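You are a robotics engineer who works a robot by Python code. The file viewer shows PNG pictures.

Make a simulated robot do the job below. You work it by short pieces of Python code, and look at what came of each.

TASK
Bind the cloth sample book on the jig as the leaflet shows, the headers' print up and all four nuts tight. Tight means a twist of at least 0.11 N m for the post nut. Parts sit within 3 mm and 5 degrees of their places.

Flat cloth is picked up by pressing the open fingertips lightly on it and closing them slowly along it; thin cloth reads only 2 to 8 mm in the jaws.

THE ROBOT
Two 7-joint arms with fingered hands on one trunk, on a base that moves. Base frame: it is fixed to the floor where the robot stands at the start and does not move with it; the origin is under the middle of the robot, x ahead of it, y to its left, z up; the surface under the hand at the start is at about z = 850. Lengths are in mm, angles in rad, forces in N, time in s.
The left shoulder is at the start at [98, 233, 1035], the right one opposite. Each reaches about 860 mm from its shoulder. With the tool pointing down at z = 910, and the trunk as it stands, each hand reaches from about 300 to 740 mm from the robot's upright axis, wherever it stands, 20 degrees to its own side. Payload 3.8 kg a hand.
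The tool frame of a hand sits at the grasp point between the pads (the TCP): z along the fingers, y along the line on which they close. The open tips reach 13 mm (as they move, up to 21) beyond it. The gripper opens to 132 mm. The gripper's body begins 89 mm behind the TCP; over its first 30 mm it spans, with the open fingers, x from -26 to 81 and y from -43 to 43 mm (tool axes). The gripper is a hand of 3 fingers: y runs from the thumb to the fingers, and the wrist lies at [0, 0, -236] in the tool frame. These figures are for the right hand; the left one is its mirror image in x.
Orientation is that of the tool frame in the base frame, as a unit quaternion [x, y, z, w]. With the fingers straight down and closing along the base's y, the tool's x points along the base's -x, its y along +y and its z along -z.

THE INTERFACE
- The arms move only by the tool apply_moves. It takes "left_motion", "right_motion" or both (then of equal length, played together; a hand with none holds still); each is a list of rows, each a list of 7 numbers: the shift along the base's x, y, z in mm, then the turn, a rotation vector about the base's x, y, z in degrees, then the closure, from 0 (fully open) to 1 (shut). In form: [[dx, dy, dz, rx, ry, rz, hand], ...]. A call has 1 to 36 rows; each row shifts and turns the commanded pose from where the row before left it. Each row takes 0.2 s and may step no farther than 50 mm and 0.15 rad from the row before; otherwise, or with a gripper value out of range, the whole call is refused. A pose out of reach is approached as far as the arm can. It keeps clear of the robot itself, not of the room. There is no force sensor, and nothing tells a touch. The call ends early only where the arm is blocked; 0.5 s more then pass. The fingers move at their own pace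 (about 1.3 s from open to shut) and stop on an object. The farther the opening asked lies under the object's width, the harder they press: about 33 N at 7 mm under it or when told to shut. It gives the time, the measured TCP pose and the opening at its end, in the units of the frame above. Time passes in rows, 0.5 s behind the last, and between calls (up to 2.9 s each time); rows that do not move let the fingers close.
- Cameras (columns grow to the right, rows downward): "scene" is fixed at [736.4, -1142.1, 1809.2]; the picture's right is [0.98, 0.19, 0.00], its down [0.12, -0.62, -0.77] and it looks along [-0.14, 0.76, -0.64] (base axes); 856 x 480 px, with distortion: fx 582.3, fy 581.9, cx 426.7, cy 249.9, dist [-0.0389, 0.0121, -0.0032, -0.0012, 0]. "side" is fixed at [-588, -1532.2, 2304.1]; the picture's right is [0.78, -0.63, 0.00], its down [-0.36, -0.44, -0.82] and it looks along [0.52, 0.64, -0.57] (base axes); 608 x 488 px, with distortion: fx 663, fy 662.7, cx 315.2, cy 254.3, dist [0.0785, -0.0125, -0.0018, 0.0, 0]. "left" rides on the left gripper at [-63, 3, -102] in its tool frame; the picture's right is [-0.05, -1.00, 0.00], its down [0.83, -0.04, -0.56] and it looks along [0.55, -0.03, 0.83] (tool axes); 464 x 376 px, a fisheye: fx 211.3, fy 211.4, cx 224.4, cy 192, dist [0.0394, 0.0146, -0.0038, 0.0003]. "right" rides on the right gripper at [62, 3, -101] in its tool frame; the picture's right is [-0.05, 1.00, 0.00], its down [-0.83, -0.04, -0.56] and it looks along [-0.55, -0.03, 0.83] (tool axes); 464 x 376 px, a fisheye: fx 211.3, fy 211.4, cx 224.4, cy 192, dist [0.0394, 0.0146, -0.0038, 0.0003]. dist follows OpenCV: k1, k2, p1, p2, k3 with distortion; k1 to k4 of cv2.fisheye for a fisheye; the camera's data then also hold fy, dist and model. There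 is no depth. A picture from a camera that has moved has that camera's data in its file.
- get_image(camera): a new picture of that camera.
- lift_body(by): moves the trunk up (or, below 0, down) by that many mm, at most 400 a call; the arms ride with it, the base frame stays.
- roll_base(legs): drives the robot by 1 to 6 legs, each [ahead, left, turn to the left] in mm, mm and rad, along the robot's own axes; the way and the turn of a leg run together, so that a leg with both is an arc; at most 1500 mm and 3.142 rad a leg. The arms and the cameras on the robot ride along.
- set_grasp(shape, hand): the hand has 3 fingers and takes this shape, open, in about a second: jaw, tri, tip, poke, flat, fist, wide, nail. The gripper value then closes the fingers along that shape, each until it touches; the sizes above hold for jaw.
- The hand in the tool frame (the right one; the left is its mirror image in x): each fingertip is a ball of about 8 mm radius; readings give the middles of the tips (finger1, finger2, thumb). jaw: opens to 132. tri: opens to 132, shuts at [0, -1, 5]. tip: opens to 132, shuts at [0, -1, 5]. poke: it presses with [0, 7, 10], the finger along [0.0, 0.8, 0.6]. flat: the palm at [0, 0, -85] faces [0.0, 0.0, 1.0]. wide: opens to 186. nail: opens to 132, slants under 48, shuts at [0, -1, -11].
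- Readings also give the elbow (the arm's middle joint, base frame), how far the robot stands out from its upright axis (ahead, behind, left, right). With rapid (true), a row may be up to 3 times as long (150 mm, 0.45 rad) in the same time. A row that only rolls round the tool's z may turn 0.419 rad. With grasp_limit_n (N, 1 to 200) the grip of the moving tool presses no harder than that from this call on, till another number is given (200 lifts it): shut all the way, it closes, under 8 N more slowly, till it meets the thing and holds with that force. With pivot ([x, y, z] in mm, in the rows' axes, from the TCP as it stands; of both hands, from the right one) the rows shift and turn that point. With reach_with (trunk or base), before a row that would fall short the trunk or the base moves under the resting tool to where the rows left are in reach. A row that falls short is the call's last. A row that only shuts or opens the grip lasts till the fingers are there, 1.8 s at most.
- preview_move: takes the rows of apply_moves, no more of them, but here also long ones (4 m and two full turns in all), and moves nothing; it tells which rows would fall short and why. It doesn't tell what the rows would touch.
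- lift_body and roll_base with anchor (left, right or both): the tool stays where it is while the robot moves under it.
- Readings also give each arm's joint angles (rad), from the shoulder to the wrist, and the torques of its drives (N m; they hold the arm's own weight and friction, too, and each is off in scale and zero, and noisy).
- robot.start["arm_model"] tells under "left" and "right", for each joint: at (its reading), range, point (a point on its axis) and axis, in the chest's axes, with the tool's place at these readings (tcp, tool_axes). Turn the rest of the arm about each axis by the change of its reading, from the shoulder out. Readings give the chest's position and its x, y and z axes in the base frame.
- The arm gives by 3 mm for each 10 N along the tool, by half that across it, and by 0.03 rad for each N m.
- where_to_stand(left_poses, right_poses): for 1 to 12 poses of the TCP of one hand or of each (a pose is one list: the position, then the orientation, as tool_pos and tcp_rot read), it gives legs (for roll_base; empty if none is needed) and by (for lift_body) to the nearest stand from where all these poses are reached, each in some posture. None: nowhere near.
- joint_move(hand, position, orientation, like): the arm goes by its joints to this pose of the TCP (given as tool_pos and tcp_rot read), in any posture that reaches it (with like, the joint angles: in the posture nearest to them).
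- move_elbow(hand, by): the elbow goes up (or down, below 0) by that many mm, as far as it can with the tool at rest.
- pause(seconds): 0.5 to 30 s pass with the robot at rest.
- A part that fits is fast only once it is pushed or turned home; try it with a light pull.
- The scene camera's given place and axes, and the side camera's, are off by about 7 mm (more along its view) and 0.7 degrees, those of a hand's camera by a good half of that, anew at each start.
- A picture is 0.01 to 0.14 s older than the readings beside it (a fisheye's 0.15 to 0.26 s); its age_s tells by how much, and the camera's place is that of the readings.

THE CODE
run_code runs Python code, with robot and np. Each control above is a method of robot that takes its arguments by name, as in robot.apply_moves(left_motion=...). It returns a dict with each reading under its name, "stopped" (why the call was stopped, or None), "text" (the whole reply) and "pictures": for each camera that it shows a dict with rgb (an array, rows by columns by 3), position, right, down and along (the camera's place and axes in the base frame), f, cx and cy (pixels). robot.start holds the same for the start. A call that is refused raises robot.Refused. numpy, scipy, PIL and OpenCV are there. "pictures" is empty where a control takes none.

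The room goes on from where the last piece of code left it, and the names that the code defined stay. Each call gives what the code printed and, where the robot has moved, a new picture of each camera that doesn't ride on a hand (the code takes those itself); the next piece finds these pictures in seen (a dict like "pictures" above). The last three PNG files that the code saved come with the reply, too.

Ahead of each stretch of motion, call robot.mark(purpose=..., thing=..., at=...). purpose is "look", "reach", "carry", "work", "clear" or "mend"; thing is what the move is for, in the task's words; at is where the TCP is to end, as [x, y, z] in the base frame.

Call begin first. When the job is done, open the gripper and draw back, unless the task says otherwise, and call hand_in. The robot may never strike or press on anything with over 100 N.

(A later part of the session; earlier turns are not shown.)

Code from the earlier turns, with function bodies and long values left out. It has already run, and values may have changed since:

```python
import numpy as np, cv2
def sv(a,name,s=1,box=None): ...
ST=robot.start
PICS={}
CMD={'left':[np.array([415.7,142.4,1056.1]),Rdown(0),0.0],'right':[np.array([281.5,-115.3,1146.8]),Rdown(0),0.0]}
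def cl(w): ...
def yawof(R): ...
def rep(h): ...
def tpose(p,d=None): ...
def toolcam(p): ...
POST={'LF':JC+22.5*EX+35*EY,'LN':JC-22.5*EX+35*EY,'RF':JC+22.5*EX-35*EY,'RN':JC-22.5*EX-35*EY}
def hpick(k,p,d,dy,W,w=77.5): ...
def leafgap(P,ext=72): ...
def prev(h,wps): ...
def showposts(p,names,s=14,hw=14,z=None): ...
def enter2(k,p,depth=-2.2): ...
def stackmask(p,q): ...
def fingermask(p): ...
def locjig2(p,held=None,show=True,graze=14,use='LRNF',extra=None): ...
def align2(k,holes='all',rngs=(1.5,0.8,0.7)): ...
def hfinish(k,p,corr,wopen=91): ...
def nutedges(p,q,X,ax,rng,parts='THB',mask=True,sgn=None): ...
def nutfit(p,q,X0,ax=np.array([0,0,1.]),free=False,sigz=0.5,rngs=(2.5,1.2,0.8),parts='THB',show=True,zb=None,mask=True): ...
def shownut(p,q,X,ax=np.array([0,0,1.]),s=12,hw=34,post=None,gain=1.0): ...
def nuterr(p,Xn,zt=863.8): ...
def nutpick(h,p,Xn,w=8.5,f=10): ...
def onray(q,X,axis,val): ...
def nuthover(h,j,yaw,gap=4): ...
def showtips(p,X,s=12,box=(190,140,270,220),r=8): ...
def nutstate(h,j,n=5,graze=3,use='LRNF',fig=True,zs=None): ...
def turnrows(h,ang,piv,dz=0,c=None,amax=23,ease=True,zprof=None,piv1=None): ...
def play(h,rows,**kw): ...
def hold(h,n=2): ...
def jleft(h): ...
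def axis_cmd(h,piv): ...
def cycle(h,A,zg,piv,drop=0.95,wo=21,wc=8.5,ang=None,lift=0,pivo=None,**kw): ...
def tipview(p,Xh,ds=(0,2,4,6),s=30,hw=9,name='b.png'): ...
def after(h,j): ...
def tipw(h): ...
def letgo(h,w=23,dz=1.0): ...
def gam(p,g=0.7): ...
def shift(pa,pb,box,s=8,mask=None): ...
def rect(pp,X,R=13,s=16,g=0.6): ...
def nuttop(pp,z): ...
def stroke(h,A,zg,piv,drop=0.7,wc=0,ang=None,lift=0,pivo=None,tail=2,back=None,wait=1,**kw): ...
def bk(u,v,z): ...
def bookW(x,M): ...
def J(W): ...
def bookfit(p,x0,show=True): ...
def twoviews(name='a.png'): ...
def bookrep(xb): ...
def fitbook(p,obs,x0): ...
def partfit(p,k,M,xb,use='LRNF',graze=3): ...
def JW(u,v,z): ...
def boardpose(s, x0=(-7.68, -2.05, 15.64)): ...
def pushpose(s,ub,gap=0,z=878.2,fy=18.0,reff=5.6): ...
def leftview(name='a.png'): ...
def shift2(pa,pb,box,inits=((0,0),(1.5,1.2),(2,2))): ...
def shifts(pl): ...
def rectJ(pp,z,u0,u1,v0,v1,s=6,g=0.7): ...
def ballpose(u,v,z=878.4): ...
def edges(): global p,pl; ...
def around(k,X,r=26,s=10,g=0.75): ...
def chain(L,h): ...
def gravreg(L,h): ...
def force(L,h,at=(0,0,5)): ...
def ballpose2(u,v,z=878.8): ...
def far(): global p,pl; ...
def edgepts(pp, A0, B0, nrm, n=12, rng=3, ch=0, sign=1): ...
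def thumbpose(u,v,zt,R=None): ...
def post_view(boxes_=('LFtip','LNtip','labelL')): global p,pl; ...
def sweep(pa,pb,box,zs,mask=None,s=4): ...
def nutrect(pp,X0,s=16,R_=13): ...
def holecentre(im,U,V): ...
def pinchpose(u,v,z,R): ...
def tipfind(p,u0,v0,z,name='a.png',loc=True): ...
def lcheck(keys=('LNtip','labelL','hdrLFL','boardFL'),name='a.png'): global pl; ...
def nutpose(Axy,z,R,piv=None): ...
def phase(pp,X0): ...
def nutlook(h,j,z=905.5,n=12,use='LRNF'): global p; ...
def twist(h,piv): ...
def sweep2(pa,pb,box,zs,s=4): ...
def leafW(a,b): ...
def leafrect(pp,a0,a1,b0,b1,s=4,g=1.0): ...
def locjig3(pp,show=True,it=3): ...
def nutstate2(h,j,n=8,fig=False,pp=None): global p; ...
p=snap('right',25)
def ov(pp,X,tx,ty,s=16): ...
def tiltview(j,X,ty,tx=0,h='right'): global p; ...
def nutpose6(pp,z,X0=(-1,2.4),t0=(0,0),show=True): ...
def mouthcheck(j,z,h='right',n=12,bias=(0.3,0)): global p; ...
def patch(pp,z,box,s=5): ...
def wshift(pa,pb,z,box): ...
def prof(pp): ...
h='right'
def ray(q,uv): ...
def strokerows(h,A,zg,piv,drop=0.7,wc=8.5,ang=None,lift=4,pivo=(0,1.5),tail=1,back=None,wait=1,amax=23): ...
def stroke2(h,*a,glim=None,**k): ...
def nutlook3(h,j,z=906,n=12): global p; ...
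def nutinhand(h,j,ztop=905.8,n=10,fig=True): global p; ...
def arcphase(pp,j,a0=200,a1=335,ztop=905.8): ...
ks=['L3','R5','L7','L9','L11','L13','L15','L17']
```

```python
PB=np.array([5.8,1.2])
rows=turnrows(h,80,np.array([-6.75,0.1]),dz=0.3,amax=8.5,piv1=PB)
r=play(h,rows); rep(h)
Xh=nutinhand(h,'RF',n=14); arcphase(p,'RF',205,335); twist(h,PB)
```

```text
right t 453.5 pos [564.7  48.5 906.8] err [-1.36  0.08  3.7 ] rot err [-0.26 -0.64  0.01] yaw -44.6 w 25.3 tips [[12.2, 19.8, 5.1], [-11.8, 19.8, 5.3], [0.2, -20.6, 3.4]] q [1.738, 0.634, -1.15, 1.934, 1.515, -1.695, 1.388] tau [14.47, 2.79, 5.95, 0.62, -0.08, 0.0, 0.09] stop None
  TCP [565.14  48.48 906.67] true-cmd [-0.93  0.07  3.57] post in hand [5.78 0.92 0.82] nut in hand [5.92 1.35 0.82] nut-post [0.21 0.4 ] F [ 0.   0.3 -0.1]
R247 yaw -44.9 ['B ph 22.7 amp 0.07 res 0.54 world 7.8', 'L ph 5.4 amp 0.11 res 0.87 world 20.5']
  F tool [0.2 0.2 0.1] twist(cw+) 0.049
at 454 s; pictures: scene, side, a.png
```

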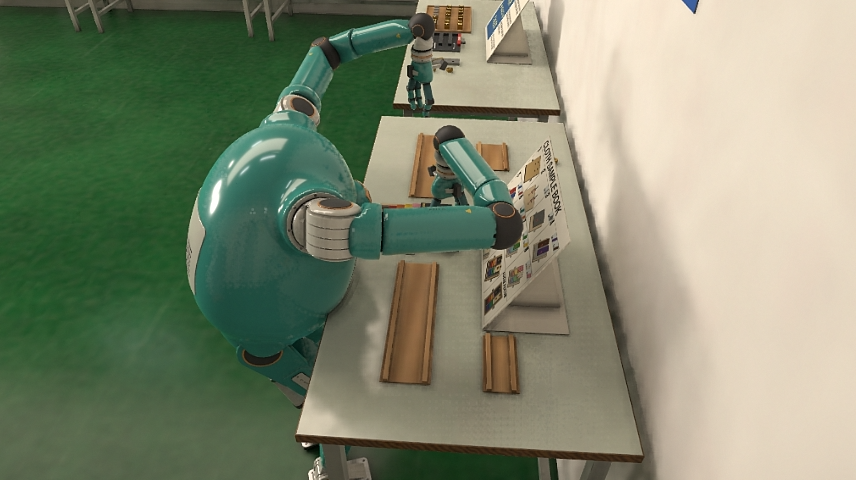

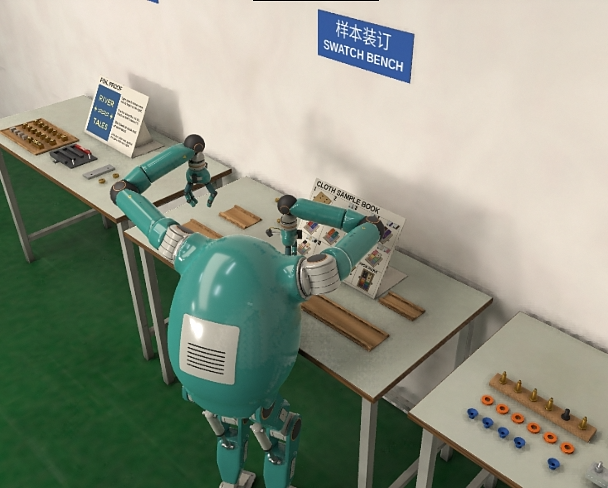

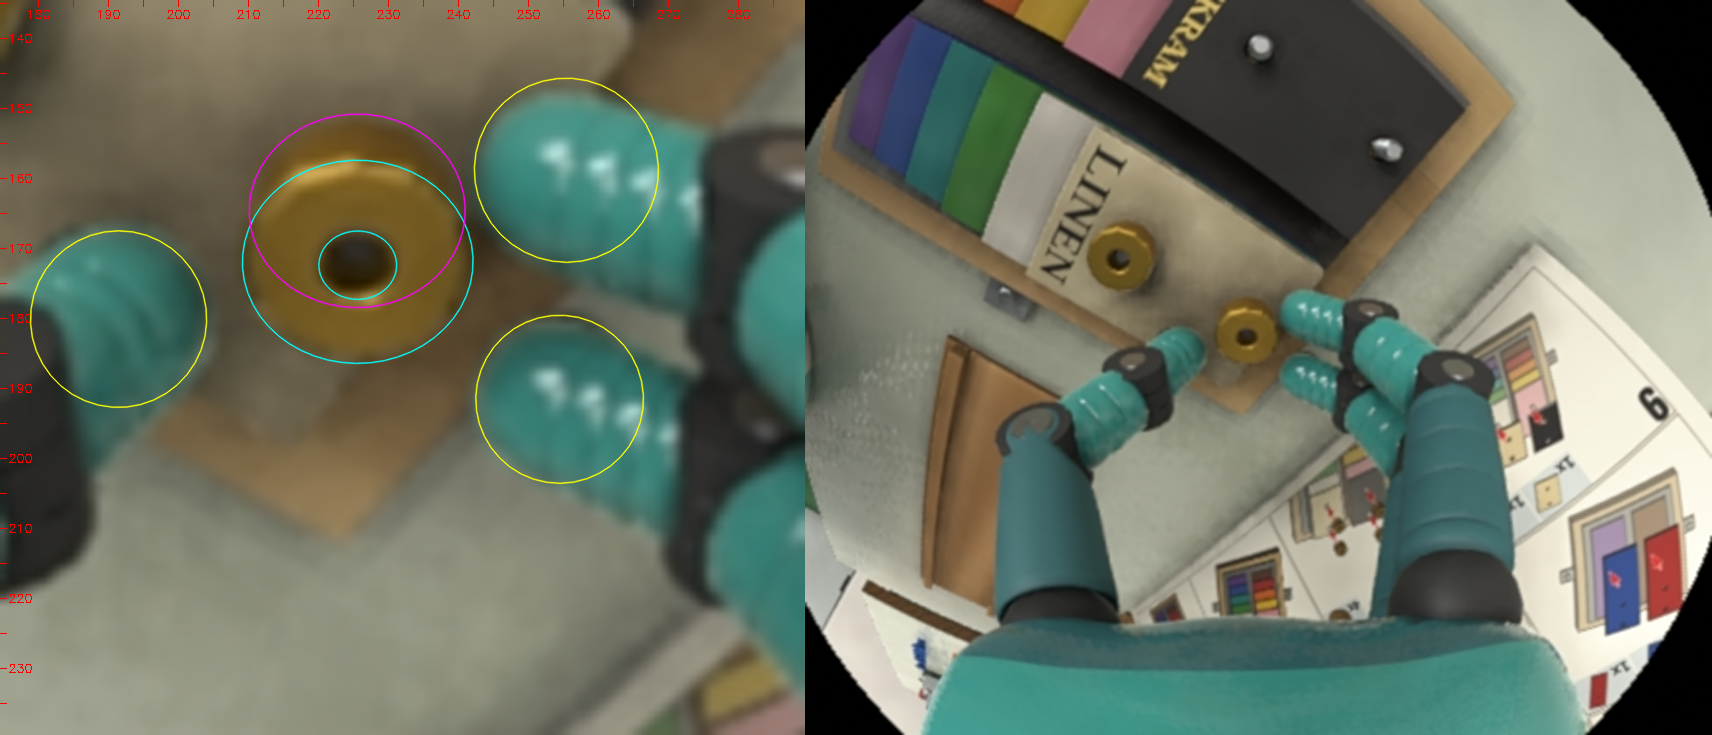

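```python
r=play(h,[[0,0,0,0,0,0,float(cl(2))]]+[[0,0,0,0,0,0,float(cl(2))]]*3,grasp_limit_n=26); rep(h); twist(h,PB)
Xh=nutinhand(h,'RF',n=14); arcphase(p,'RF',205,335)
Ft,t=twist(h,Xh)
if np.linalg.norm(Ft[:2])<5:
    rows=turnrows(h,-15,np.array([5.8,1.8]),amax=8,ease=False)
    r=play(h,rows); rep(h); Xh=nutinhand(h,'RF',n=14); twist(h,Xh); arcphase(p,'RF',205,335)
```

```text
right t 455.4 pos [563.6  47.7 905.8] err [-2.46 -0.72  2.7 ] rot err [-0.26 -0.64  0.01] yaw -44.6 w 8.8 tips [[13.0, 17.3, 4.6], [-11.8, -4.4, 0.3], [0.1, -11.3, 1.9]] q [1.737, 0.635, -1.15, 1.936, 1.515, -1.695, 1.388] tau [15.26, 4.03, 6.86, -0.16, -0.73, 0.23, 0.07] stop None
  F tool [ 0.5  3.1 -1.2] twist(cw+) 0.013
  TCP [564.53  47.6  905.86] true-cmd [-1.53 -0.81  2.76] post in hand [5.95 2.01 0.01] nut in hand [6.65 2.51 0.01] nut-post [-0.14  0.85] F [1.8 2.6 1.2]
R248 yaw -44.6 ['B ph 0.8 amp 0.16 res 0.15 world 16.2', 'L ph 30.0 amp 0.15 res 0.17 world 15.4']
  F tool [ 0.5  3.1 -1.2] twist(cw+) 0.011
right t 456.3 pos [564.   45.2 906. ] err [-0.58 -2.66  2.9 ] rot err [-0.19 -0.55 -0.17] yaw -59.7 w 8.5 tips [[12.2, 16.8, 5.4], [-11.8, -4.4, 0.3], [-0.3, -11.3, 2.0]] q [1.726, 0.637, -1.14, 1.946, 1.51, -1.702, 1.656] tau [15.25, 2.77, 7.38, -0.02, -0.77, 0.9, 0.11] stop None
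  TCP [564.05  45.32 905.59] true-cmd [-0.53 -2.53  2.49] post in hand [ 7.95  2.14 -0.26] nut in hand [ 8.79  2.25 -0.26] nut-post [-0.34  0.77] F [0.3 5.  1.1]
  F tool [ 4.2  2.8 -1.1] twist(cw+) 0.055
R249 yaw -58.4 ['B ph 5.3 amp 0.08 res 0.65 world 6.9', 'L ph 22.2 amp 0.12 res 0.84 world 23.8']
at 456 s; pictures: scene, side, a.png
```

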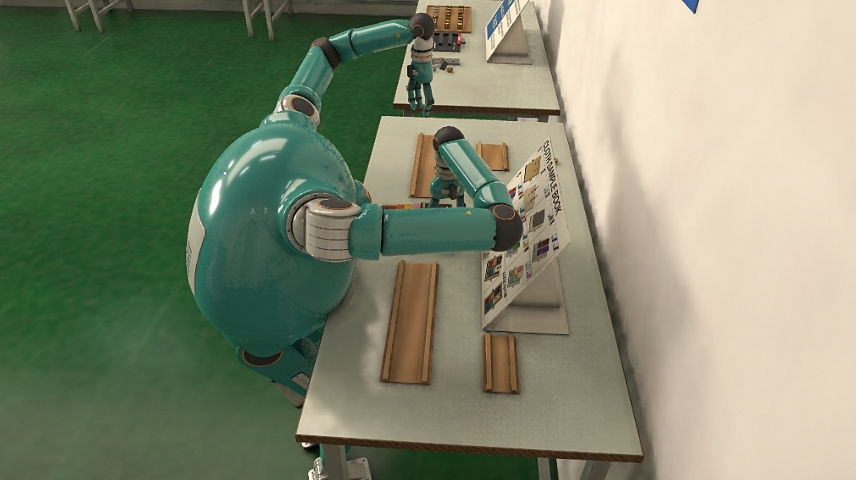

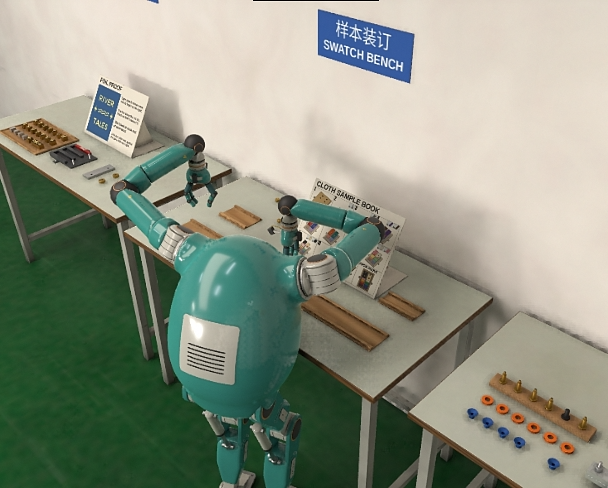

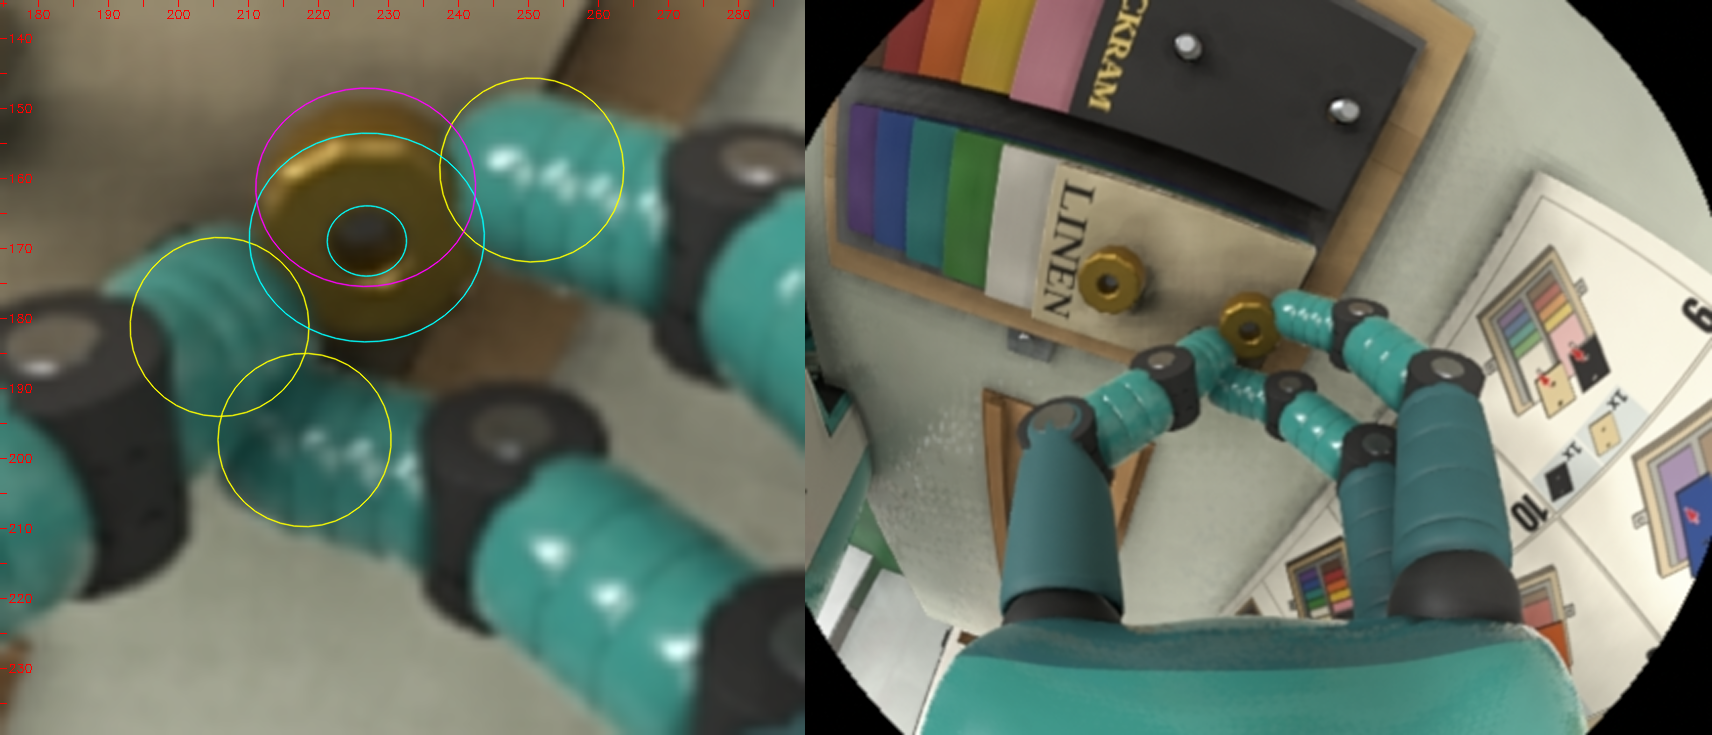

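```python
def rectnut(k,j='RF',ztop=905.8):
    pp=PICS[k]; P,R=tpose(pp)
    Xh=nutfit(pp,toolcam(pp),R.T@(np.r_[POST[j][:2],ztop]-P),ax=np.array([0,0,-1.]),sigz=0.02,mask=False,parts='H',rngs=(2.5,1.5,1.0),show=False)
    im,U,V=nutrect(pp,P+R@Xh); v=(np.clip(im/np.percentile(im[60:350,60:350],99),0,1)**0.7*255).astype(np.uint8).copy(); cv2.putText(v,k+' %.0f'%yawof(R),(3,16),0,0.55,(255,255,255),2)
    for t in np.radians(30*np.arange(12)): cv2.circle(v,(int((13+11.5*np.cos(t))*16),int((13-11.5*np.sin(t))*16)),2,(255,0,0),-1)
    return v
sv(np.vstack([np.hstack([rectnut(k) for k in ['R247','R248','R249']]),np.hstack([rectnut(k) for k in ['R238','R239','R246']])]),'a.png',1.3)
```

```text
at 456 s; pictures: a.png
```

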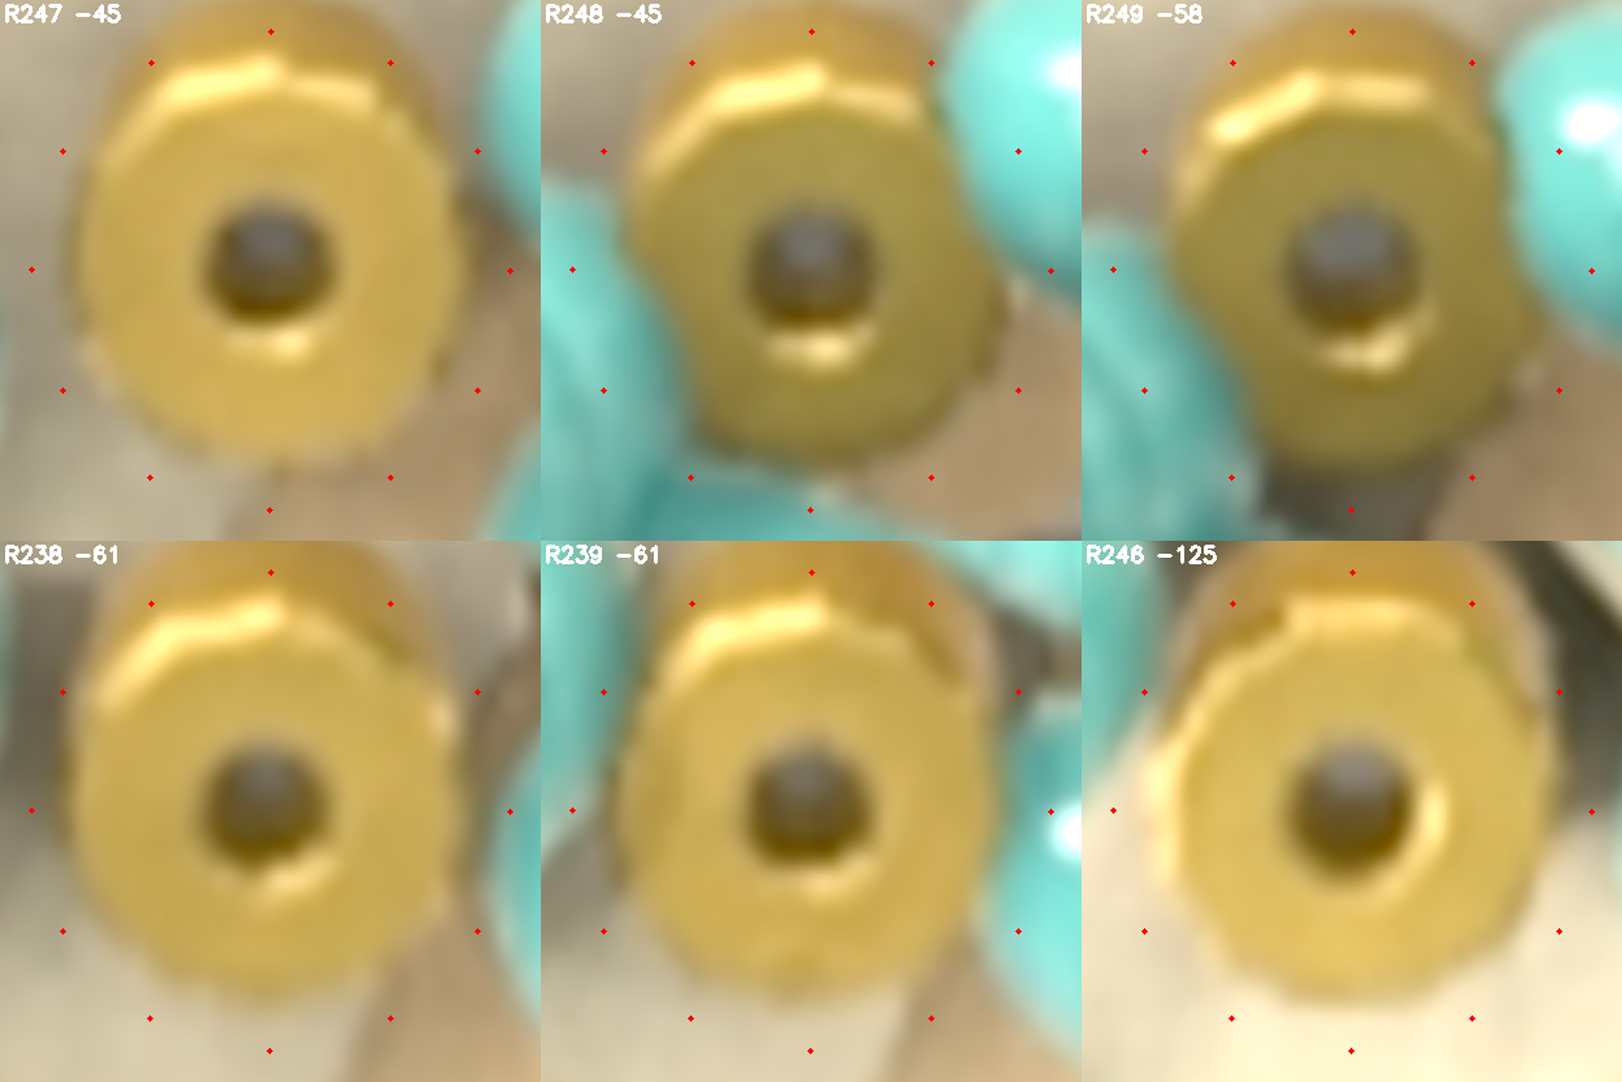

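```python
for i in range(3):
    r=play(h,hold(h,1)); print(ST['clock'],ST['right_tool_pos'],ST['right_fingertips'],ST['right_grip_width'],force(ST,h)[1]); twist(h,(8.5,2.2))
Xh=nutinhand(h,'RF',n=14)
```

```text
456.5 [563.9, 45.2, 906.0] [[12.2, 16.8, 5.4], [-11.8, -4.4, 0.3], [-0.3, -11.3, 2.0]] 8.5 [ 1.22 -0.21  1.21 -0.7  -0.66  0.94  0.04]
  F tool [ 4.1  2.4 -0.7] twist(cw+) 0.029
456.8 [563.9, 45.2, 906.0] [[12.2, 16.8, 5.4], [-11.8, -4.4, 0.3], [-0.3, -11.3, 2.0]] 8.5 [ 1.36 -0.47  1.17 -0.61 -0.67  0.92  0.05]
  F tool [ 4.   2.5 -0.7] twist(cw+) 0.038
457.1 [563.9, 45.2, 906.0] [[12.2, 16.8, 5.4], [-11.8, -4.4, 0.3], [-0.3, -11.3, 2.0]] 8.5 [ 1.37 -0.39  1.17 -0.67 -0.69  0.93  0.03]
  F tool [ 4.1  2.5 -0.7] twist(cw+) 0.018
  TCP [564.13  45.49 905.42] true-cmd [-0.45 -2.36  2.32] post in hand [ 7.89  1.79 -0.43] nut in hand [ 9.12  2.29 -0.43] nut-post [-0.19  1.31] F [0.1 4.8 0.7]
at 457 s; pictures: scene, side, a.png
```

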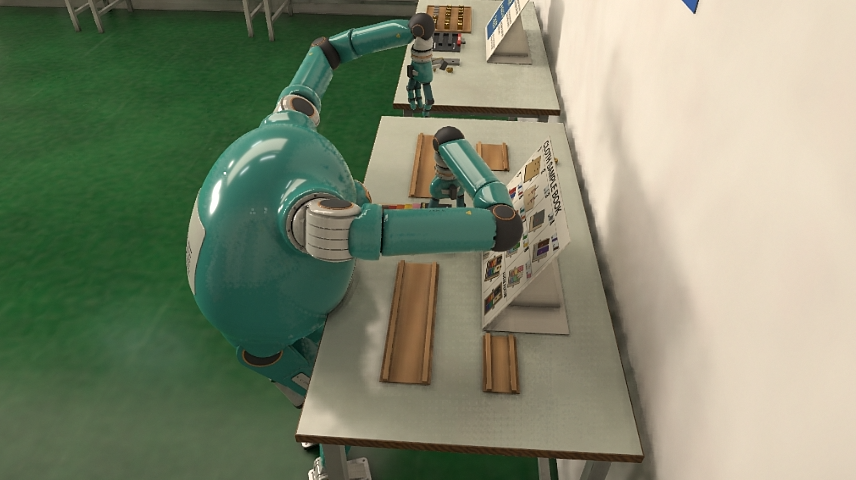

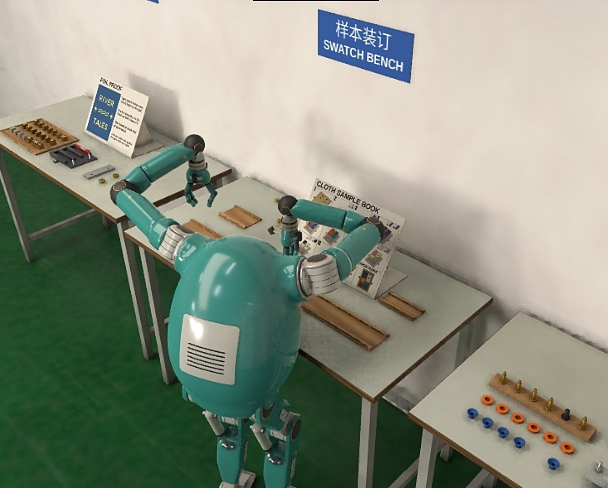

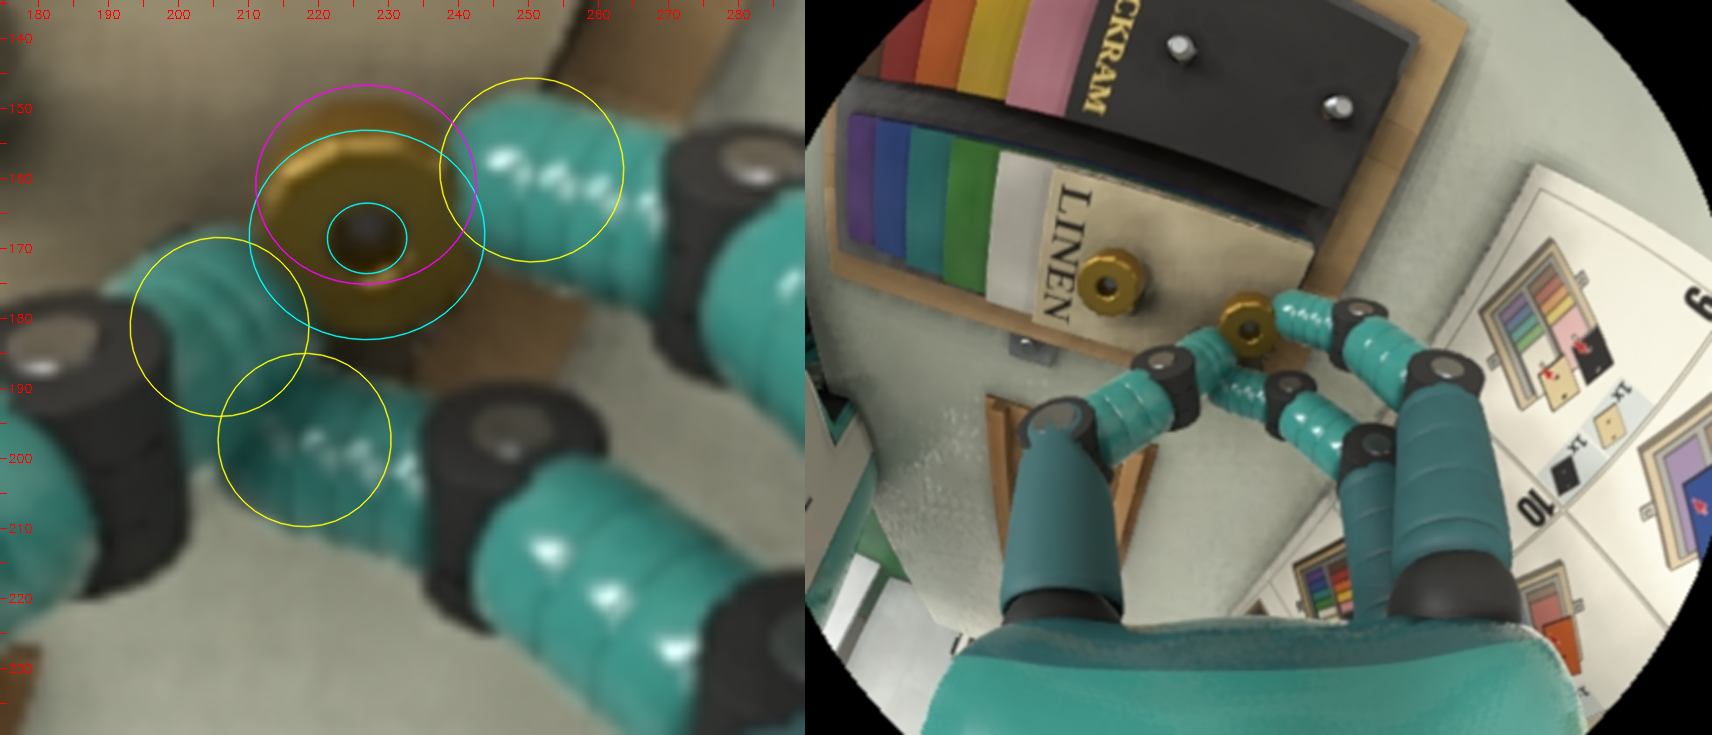

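```python
d=CMD[h][1]@np.array([2.5,-0.4,0])
r=play(h,[[float(d[0]),float(d[1]),0,0,0,0,float(CMD[h][2])]])
def show():
    print(ST['clock'],ST['right_tool_pos'],ST['right_fingertips'],ST['right_grip_width'],force(ST,h)[1]); twist(h,(8,2.2))
show(); Xh=nutinhand(h,'RF',n=8,fig=False)
for i in range(2):
    r=play(h,hold(h,2)); show(); Xh=nutinhand(h,'RF',n=8)
```

```text
457.8 [563.8, 45.0, 905.0] [[11.8, 13.9, 4.0], [-12.0, -9.6, -3.2], [0.9, -7.5, 1.3]] 7.0 [ 1.7  -1.72  2.22 -0.2  -0.8   2.18  0.03]
  F tool [ 9.3  2.5 -0.8] twist(cw+) 0.031
  TCP [563.93  45.83 904.82] true-cmd [ 0.96 -3.98  1.72] post in hand [ 7.49  1.78 -1.05] nut in hand [ 8.92  2.29 -1.05] nut-post [-0.27  1.49] F [-2.5  9.3  0.7]
458.5 [566.6, 43.6, 906.0] [[12.2, 12.8, 3.5], [-11.8, -14.3, -4.5], [0.4, 3.0, -3.8]] 0.3 [ 1.45 -5.39  2.68  0.53 -0.15  3.9  -0.06]
  F tool [16.1 -0.8  0.9] twist(cw+) -0.018
  TCP [566.68  43.49 905.58] true-cmd [ 3.71 -6.32  2.48] post in hand [10.91  0.49 -0.37] nut in hand [13.14  0.41 -0.37] nut-post [-1.18  1.9 ] F [-8.7 13.6 -1.1]
459.6 [566.4, 42.4, 907.1] [[11.6, 12.2, 5.1], [-11.8, -15.9, -3.3], [-0.3, 3.1, -1.9]] 0.2 [ 1.46 -5.8   2.18  0.41 -0.29  4.05 -0.11]
  F tool [16.8 -0.4  2.8] twist(cw+) -0.070
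  TCP [566.86  43.41 905.83] true-cmd [ 3.89 -6.4   2.73] post in hand [11.07  0.37 -0.13] nut in hand [13.22  0.47 -0.13] nut-post [-0.98  1.91] F [-8.6 14.4 -3. ]
at 460 s; pictures: scene, side, a.png
```

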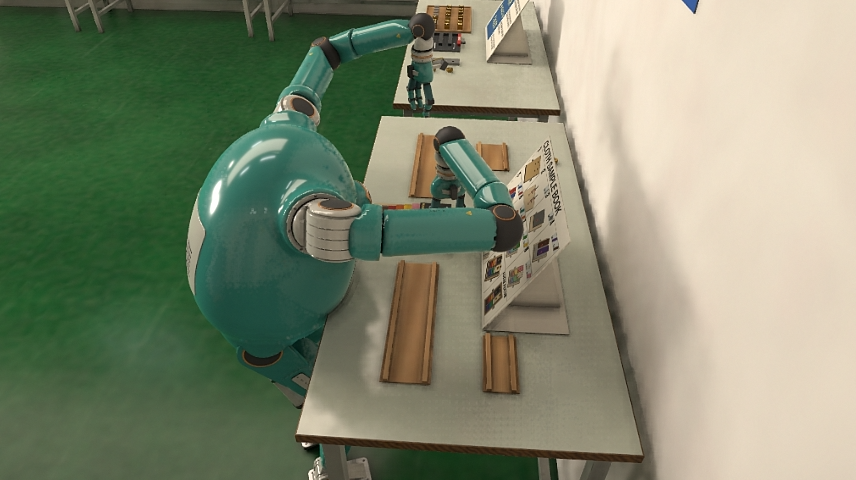

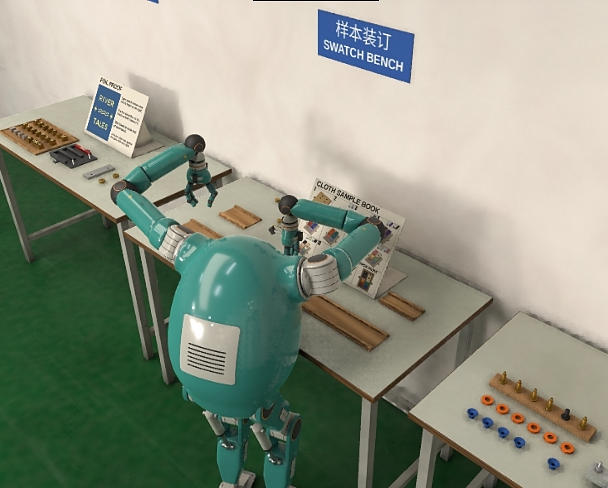

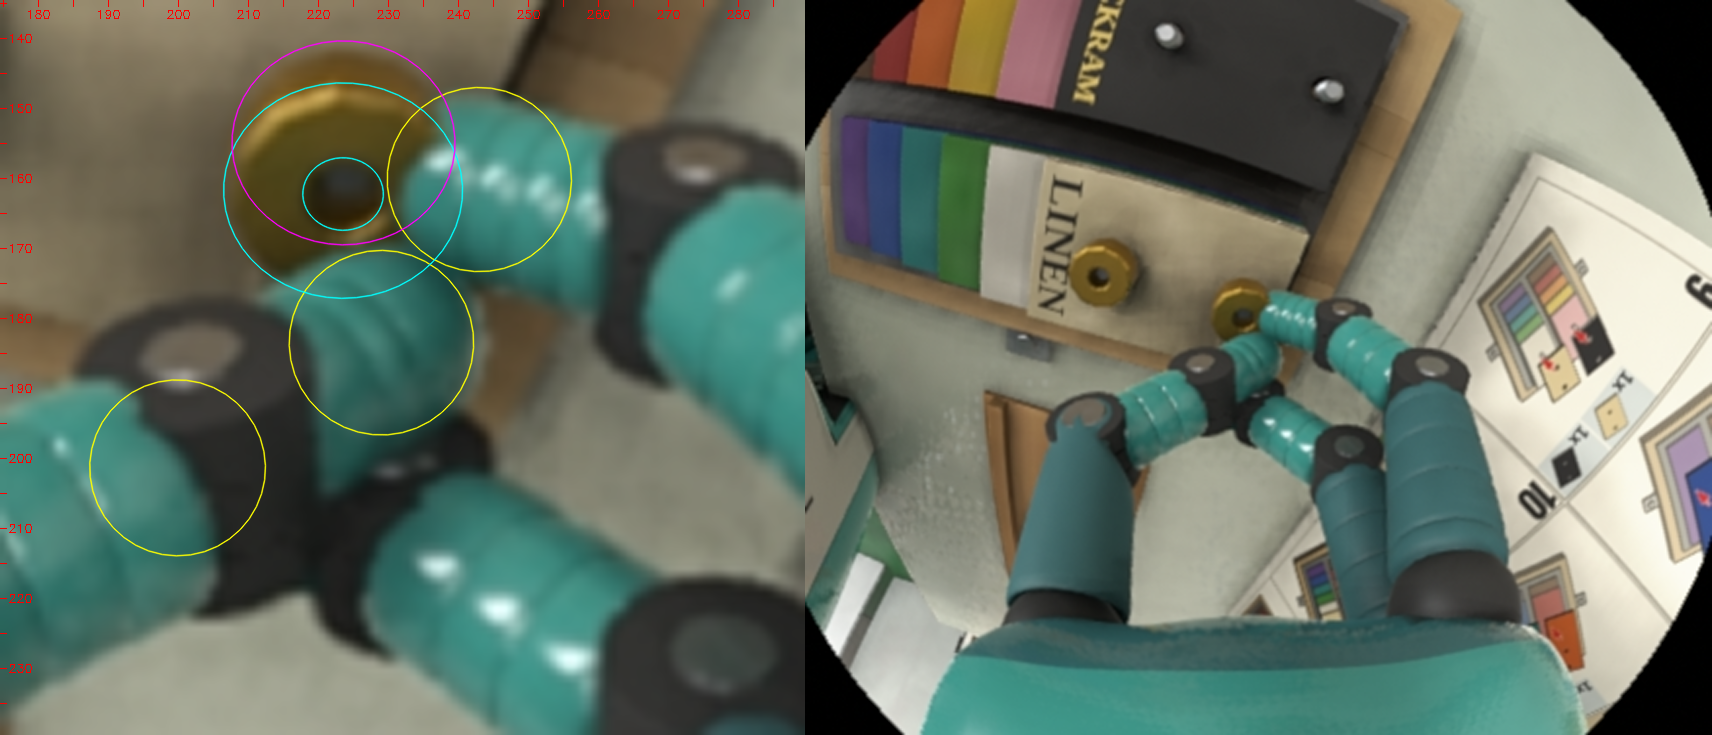

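```python
robot.mark(purpose='mend',thing='nut 2: release the sideways pinch',at=[565,47,906])
d=CMD[h][1]@np.array([-3.0,0.4,0]); co=float(cl(24))
r=play(h,[[float(d[0]),float(d[1]),0,0,0,0,co],[0,0,0,0,0,0,co]]+[[0,0,0,0,0,0,co]]*4,grasp_limit_n=10)
show(); Xh=nutinhand(h,'RF',n=10); sv(gam(p,0.8)['rgb'],'b.png',2); lcheck()
```

```text
461.3 [572.6, 46.5, 907.6] [[12.2, 20.0, 5.1], [-11.7, 19.4, 4.9], [-0.1, -5.4, -2.2]] 20.3 [-1.51 -7.42  0.05  4.    3.31  2.84 -0.03]
  F tool [ 10.6 -14.7   1.8] twist(cw+) 0.111
  TCP [572.09  46.31 907.09] true-cmd [ 7.25 -1.11  3.99] post in hand [11.16 -5.62  1.05] nut in hand [13.15 -6.18  1.05] nut-post [-1.47  1.45] F [-18.    1.9  -2.2]
LNtip [-0.44  0.37]
labelL [-0.78  0.18]
hdrLFL [-0.9   0.37]
boardFL [-0.67  0.26]
at 461 s; pictures: scene, side, b.png, a.png
```

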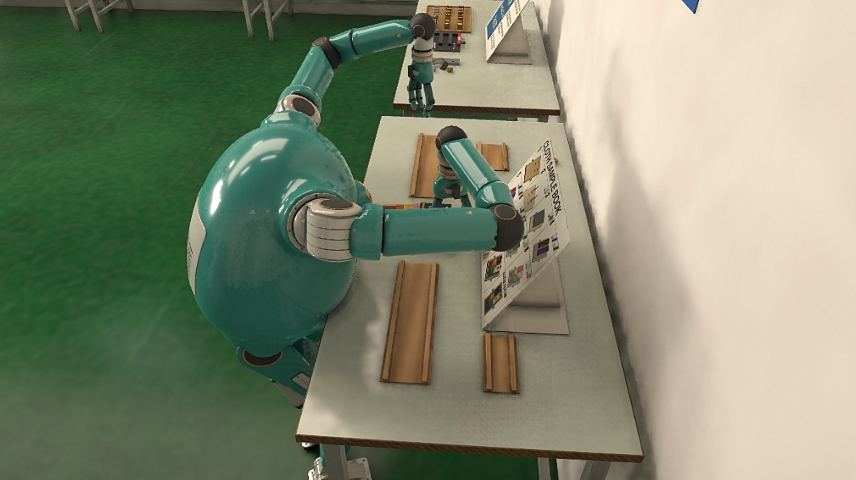

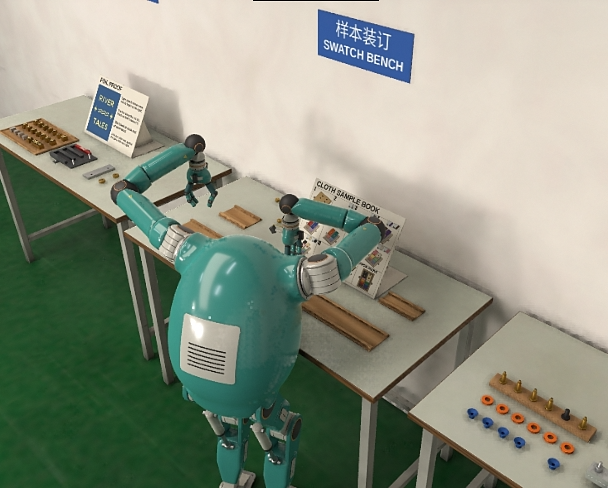

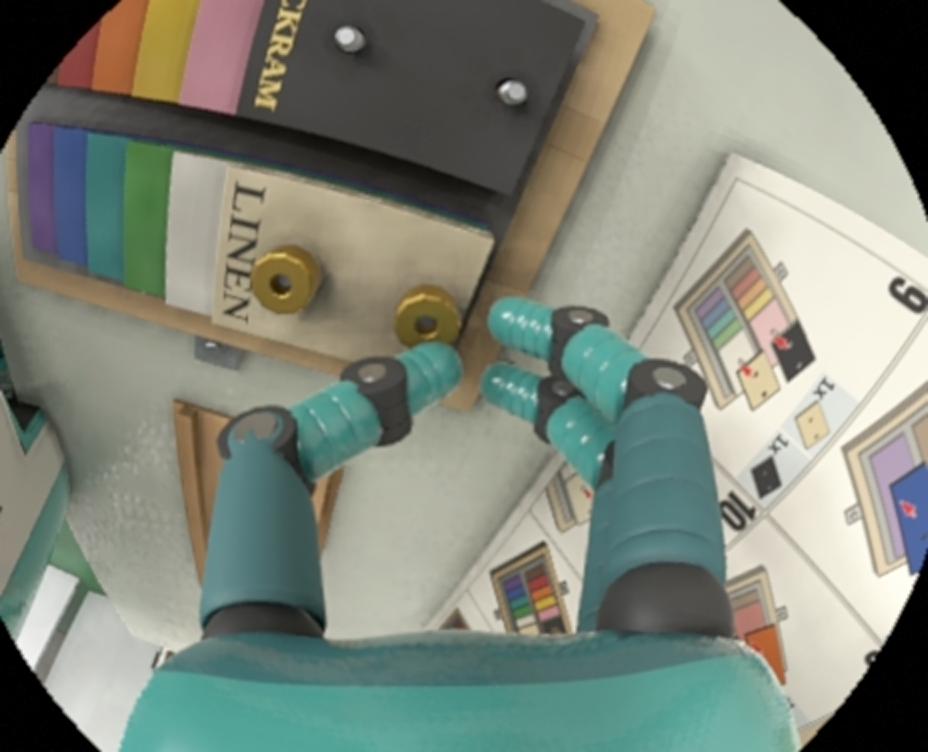

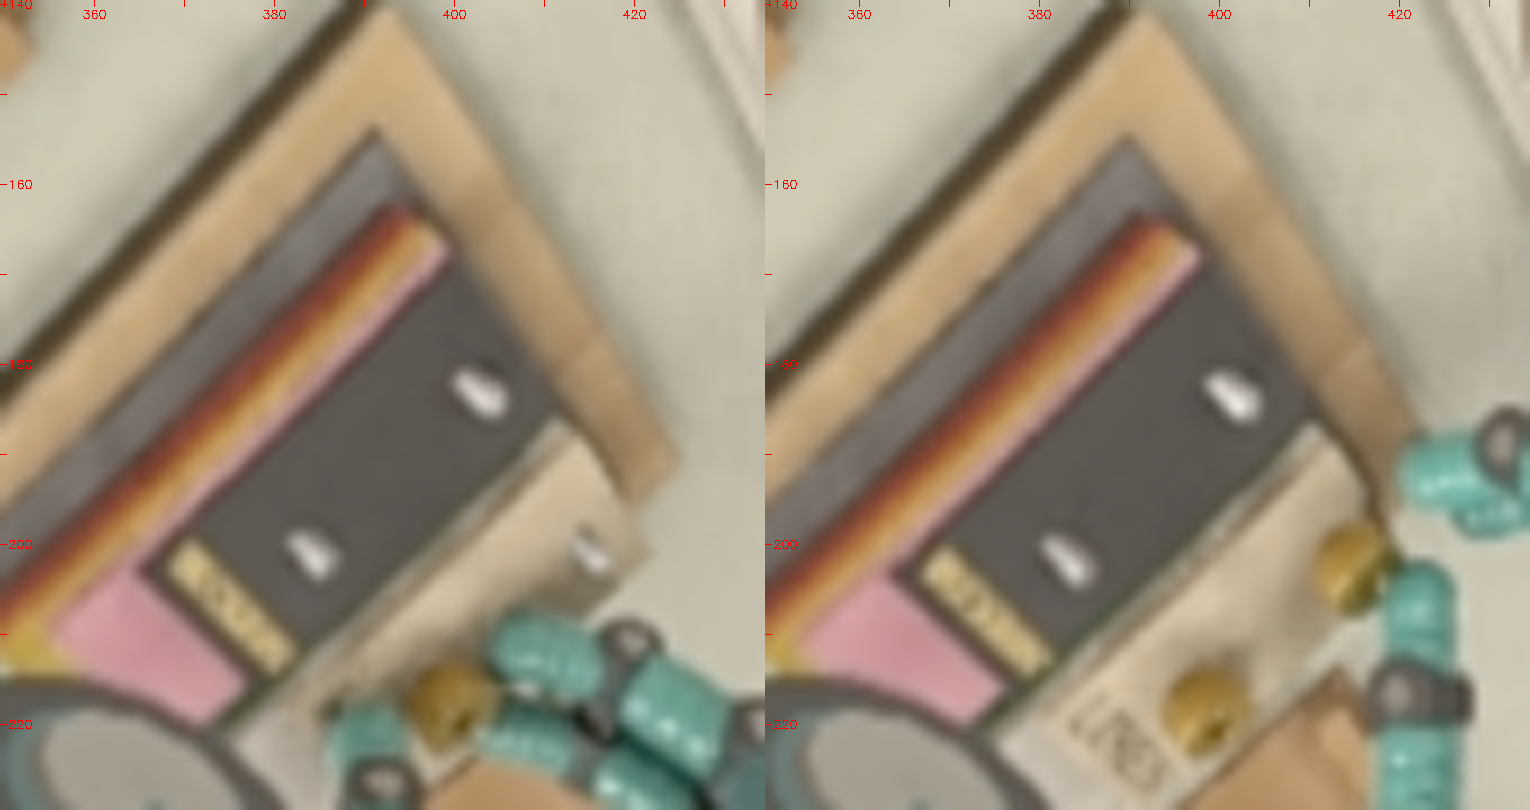

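```python
ks=[k for k in PICS if k[0]=='R'][-7:]; print(ks,[round(yawof(tpose(PICS[k])[1]),1) for k in ks])
sv(np.vstack([np.hstack([rectnut(k) for k in ks[1:4]]),np.hstack([rectnut(k) for k in ks[4:7]])]),'a.png',1.3)
sv(np.hstack([showtips(PICS[k],np.array([13.2,yy,zz]),7,box=(165,130,275,230)) for k,yy,zz in((ks[-2],0.47,-0.13),(ks[-1],-6.2,1.05))]),'b.png')
```

```text
['R248', 'R249', 'R250', 'R251', 'R252', 'R253', 'R254'] [np.float64(-44.6), np.float64(-58.4), np.float64(-59.8), np.float64(-59.9), np.float64(-60.3), np.float64(-60.3), np.float64(-60.3)]
at 461 s; pictures: a.png, b.png
```

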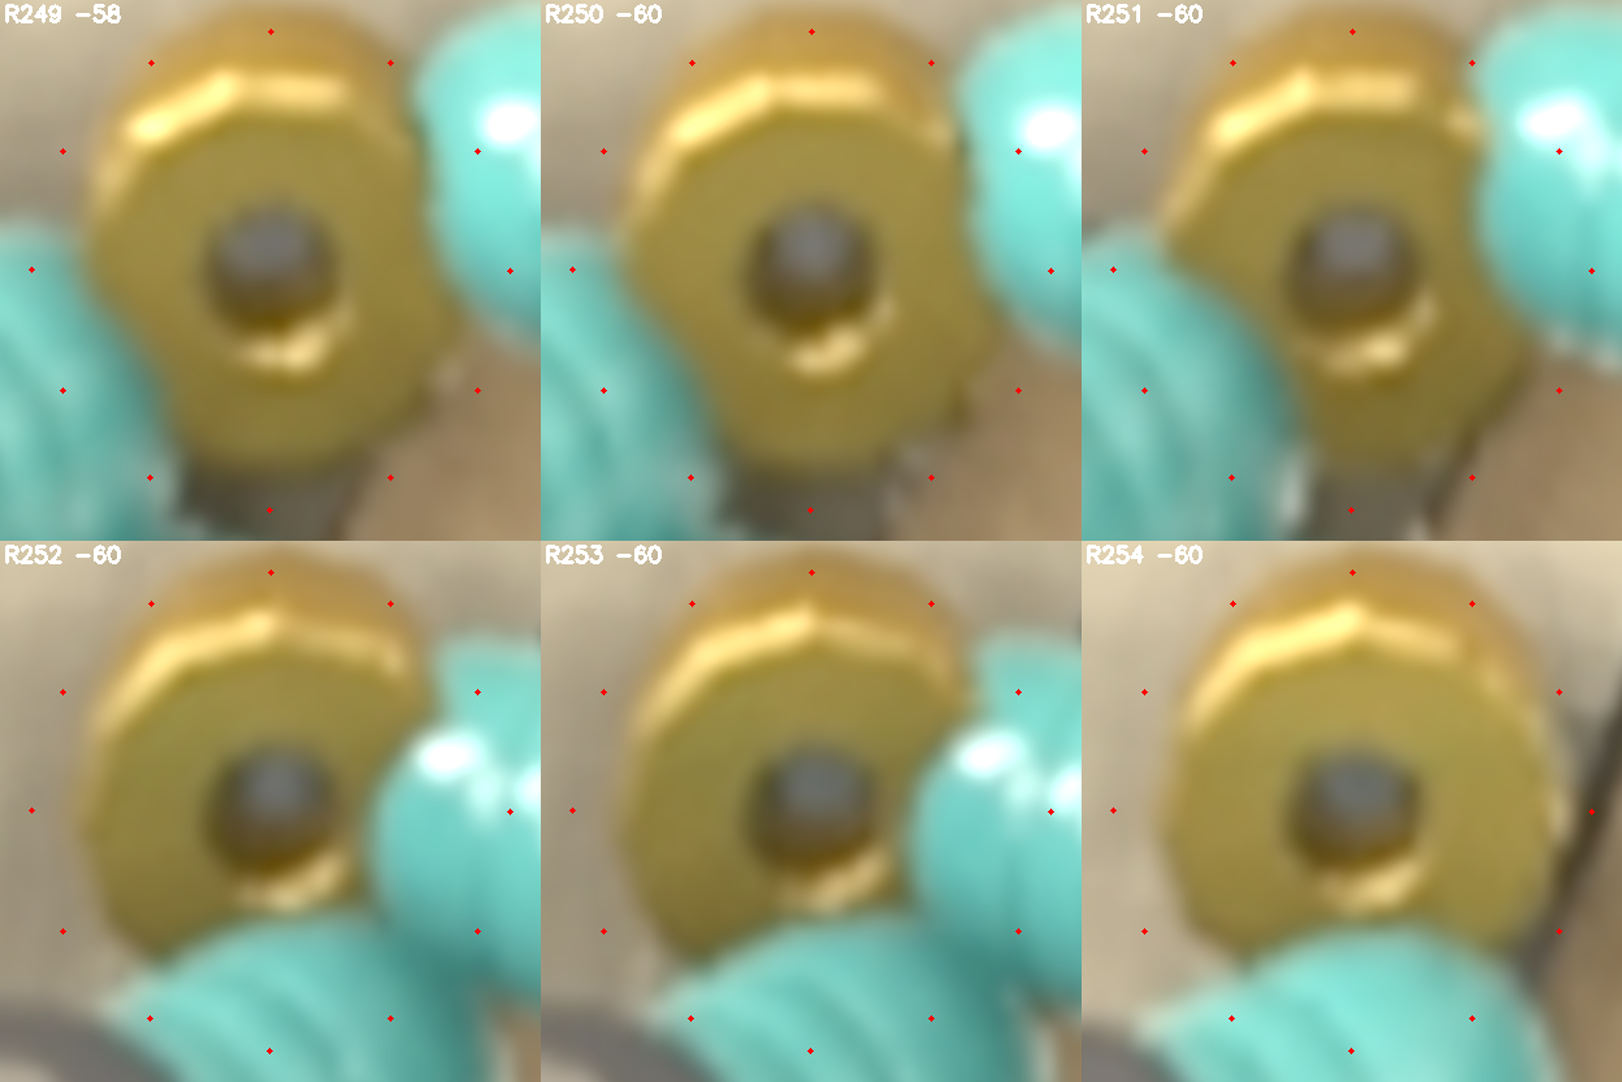

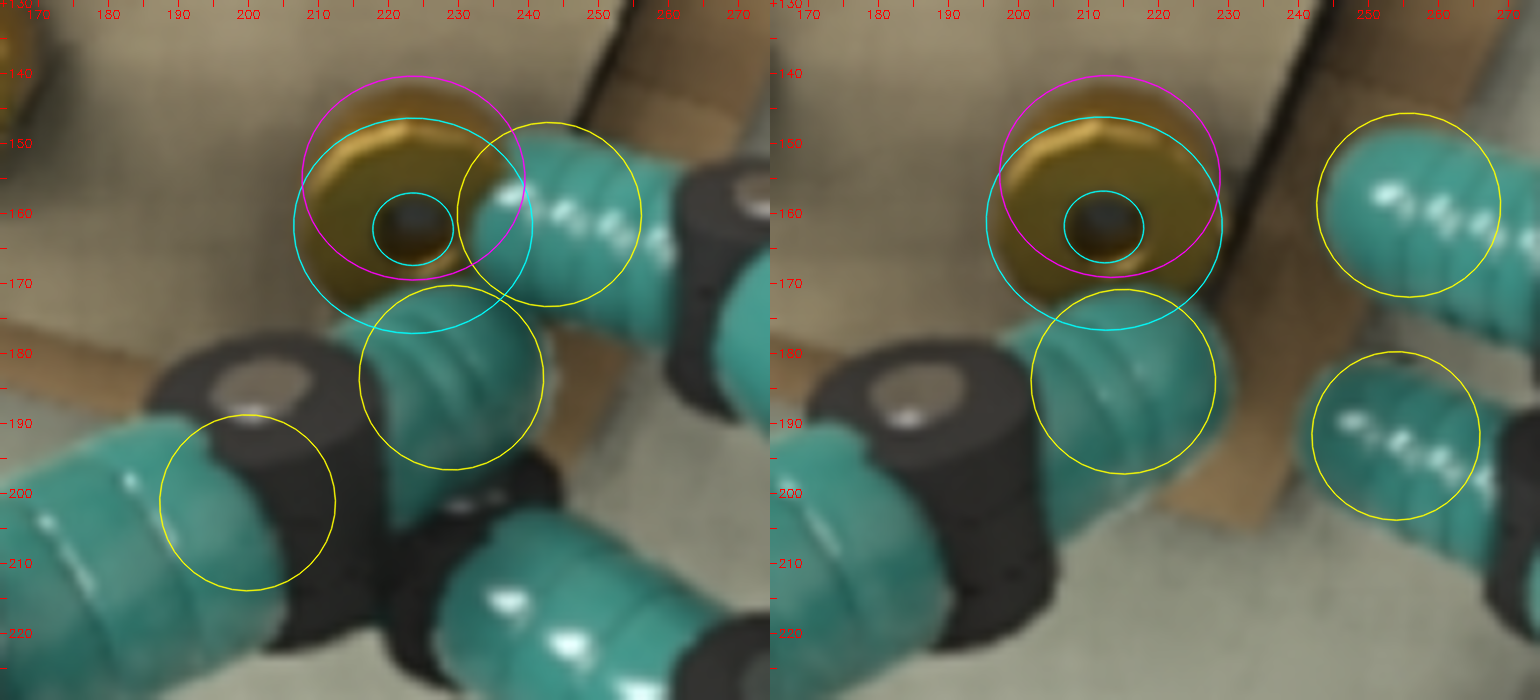

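```python
d=CMD[h][1]@np.array([-6.0,0.0,0]); co=float(cl(24))
r=play(h,[[float(d[0]),float(d[1]),0,0,0,0,co]]*2+[[0,0,0,0,0,0,co]]*2)
show(); Xh=nutinhand(h,'RF',n=10); sv(np.hstack([rectnut(p['name']),gam(p,0.8)['rgb'][:, :][np.r_[0:376,[375]*40]]]),'b.png',1.6); lcheck()
```

```text
462.6 [568.8, 33.5, 904.6] [[12.2, 20.0, 5.1], [-11.6, 19.2, 4.5], [-0.3, -26.7, 5.4]] 26.9 [ 1.96  0.51  1.81 -1.52 -1.71  1.31  0.15]
  F tool [ 5.9  6.7 -0.4] twist(cw+) 0.109
  TCP [568.66  34.26 904.91] true-cmd [-2.25 -2.82  1.81] post in hand [19.85  3.62 -1.19] nut in hand [21.44  3.87 -1.19] nut-post [-0.59  1.5 ] F [2.8 8.5 0.3]
LNtip [-0.31 -0.02]
labelL [-0.42  0.05]
hdrLFL [-0.77  0.16]
boardFL [-0.5   0.02]
at 463 s; pictures: scene, side, b.png, a.png
```

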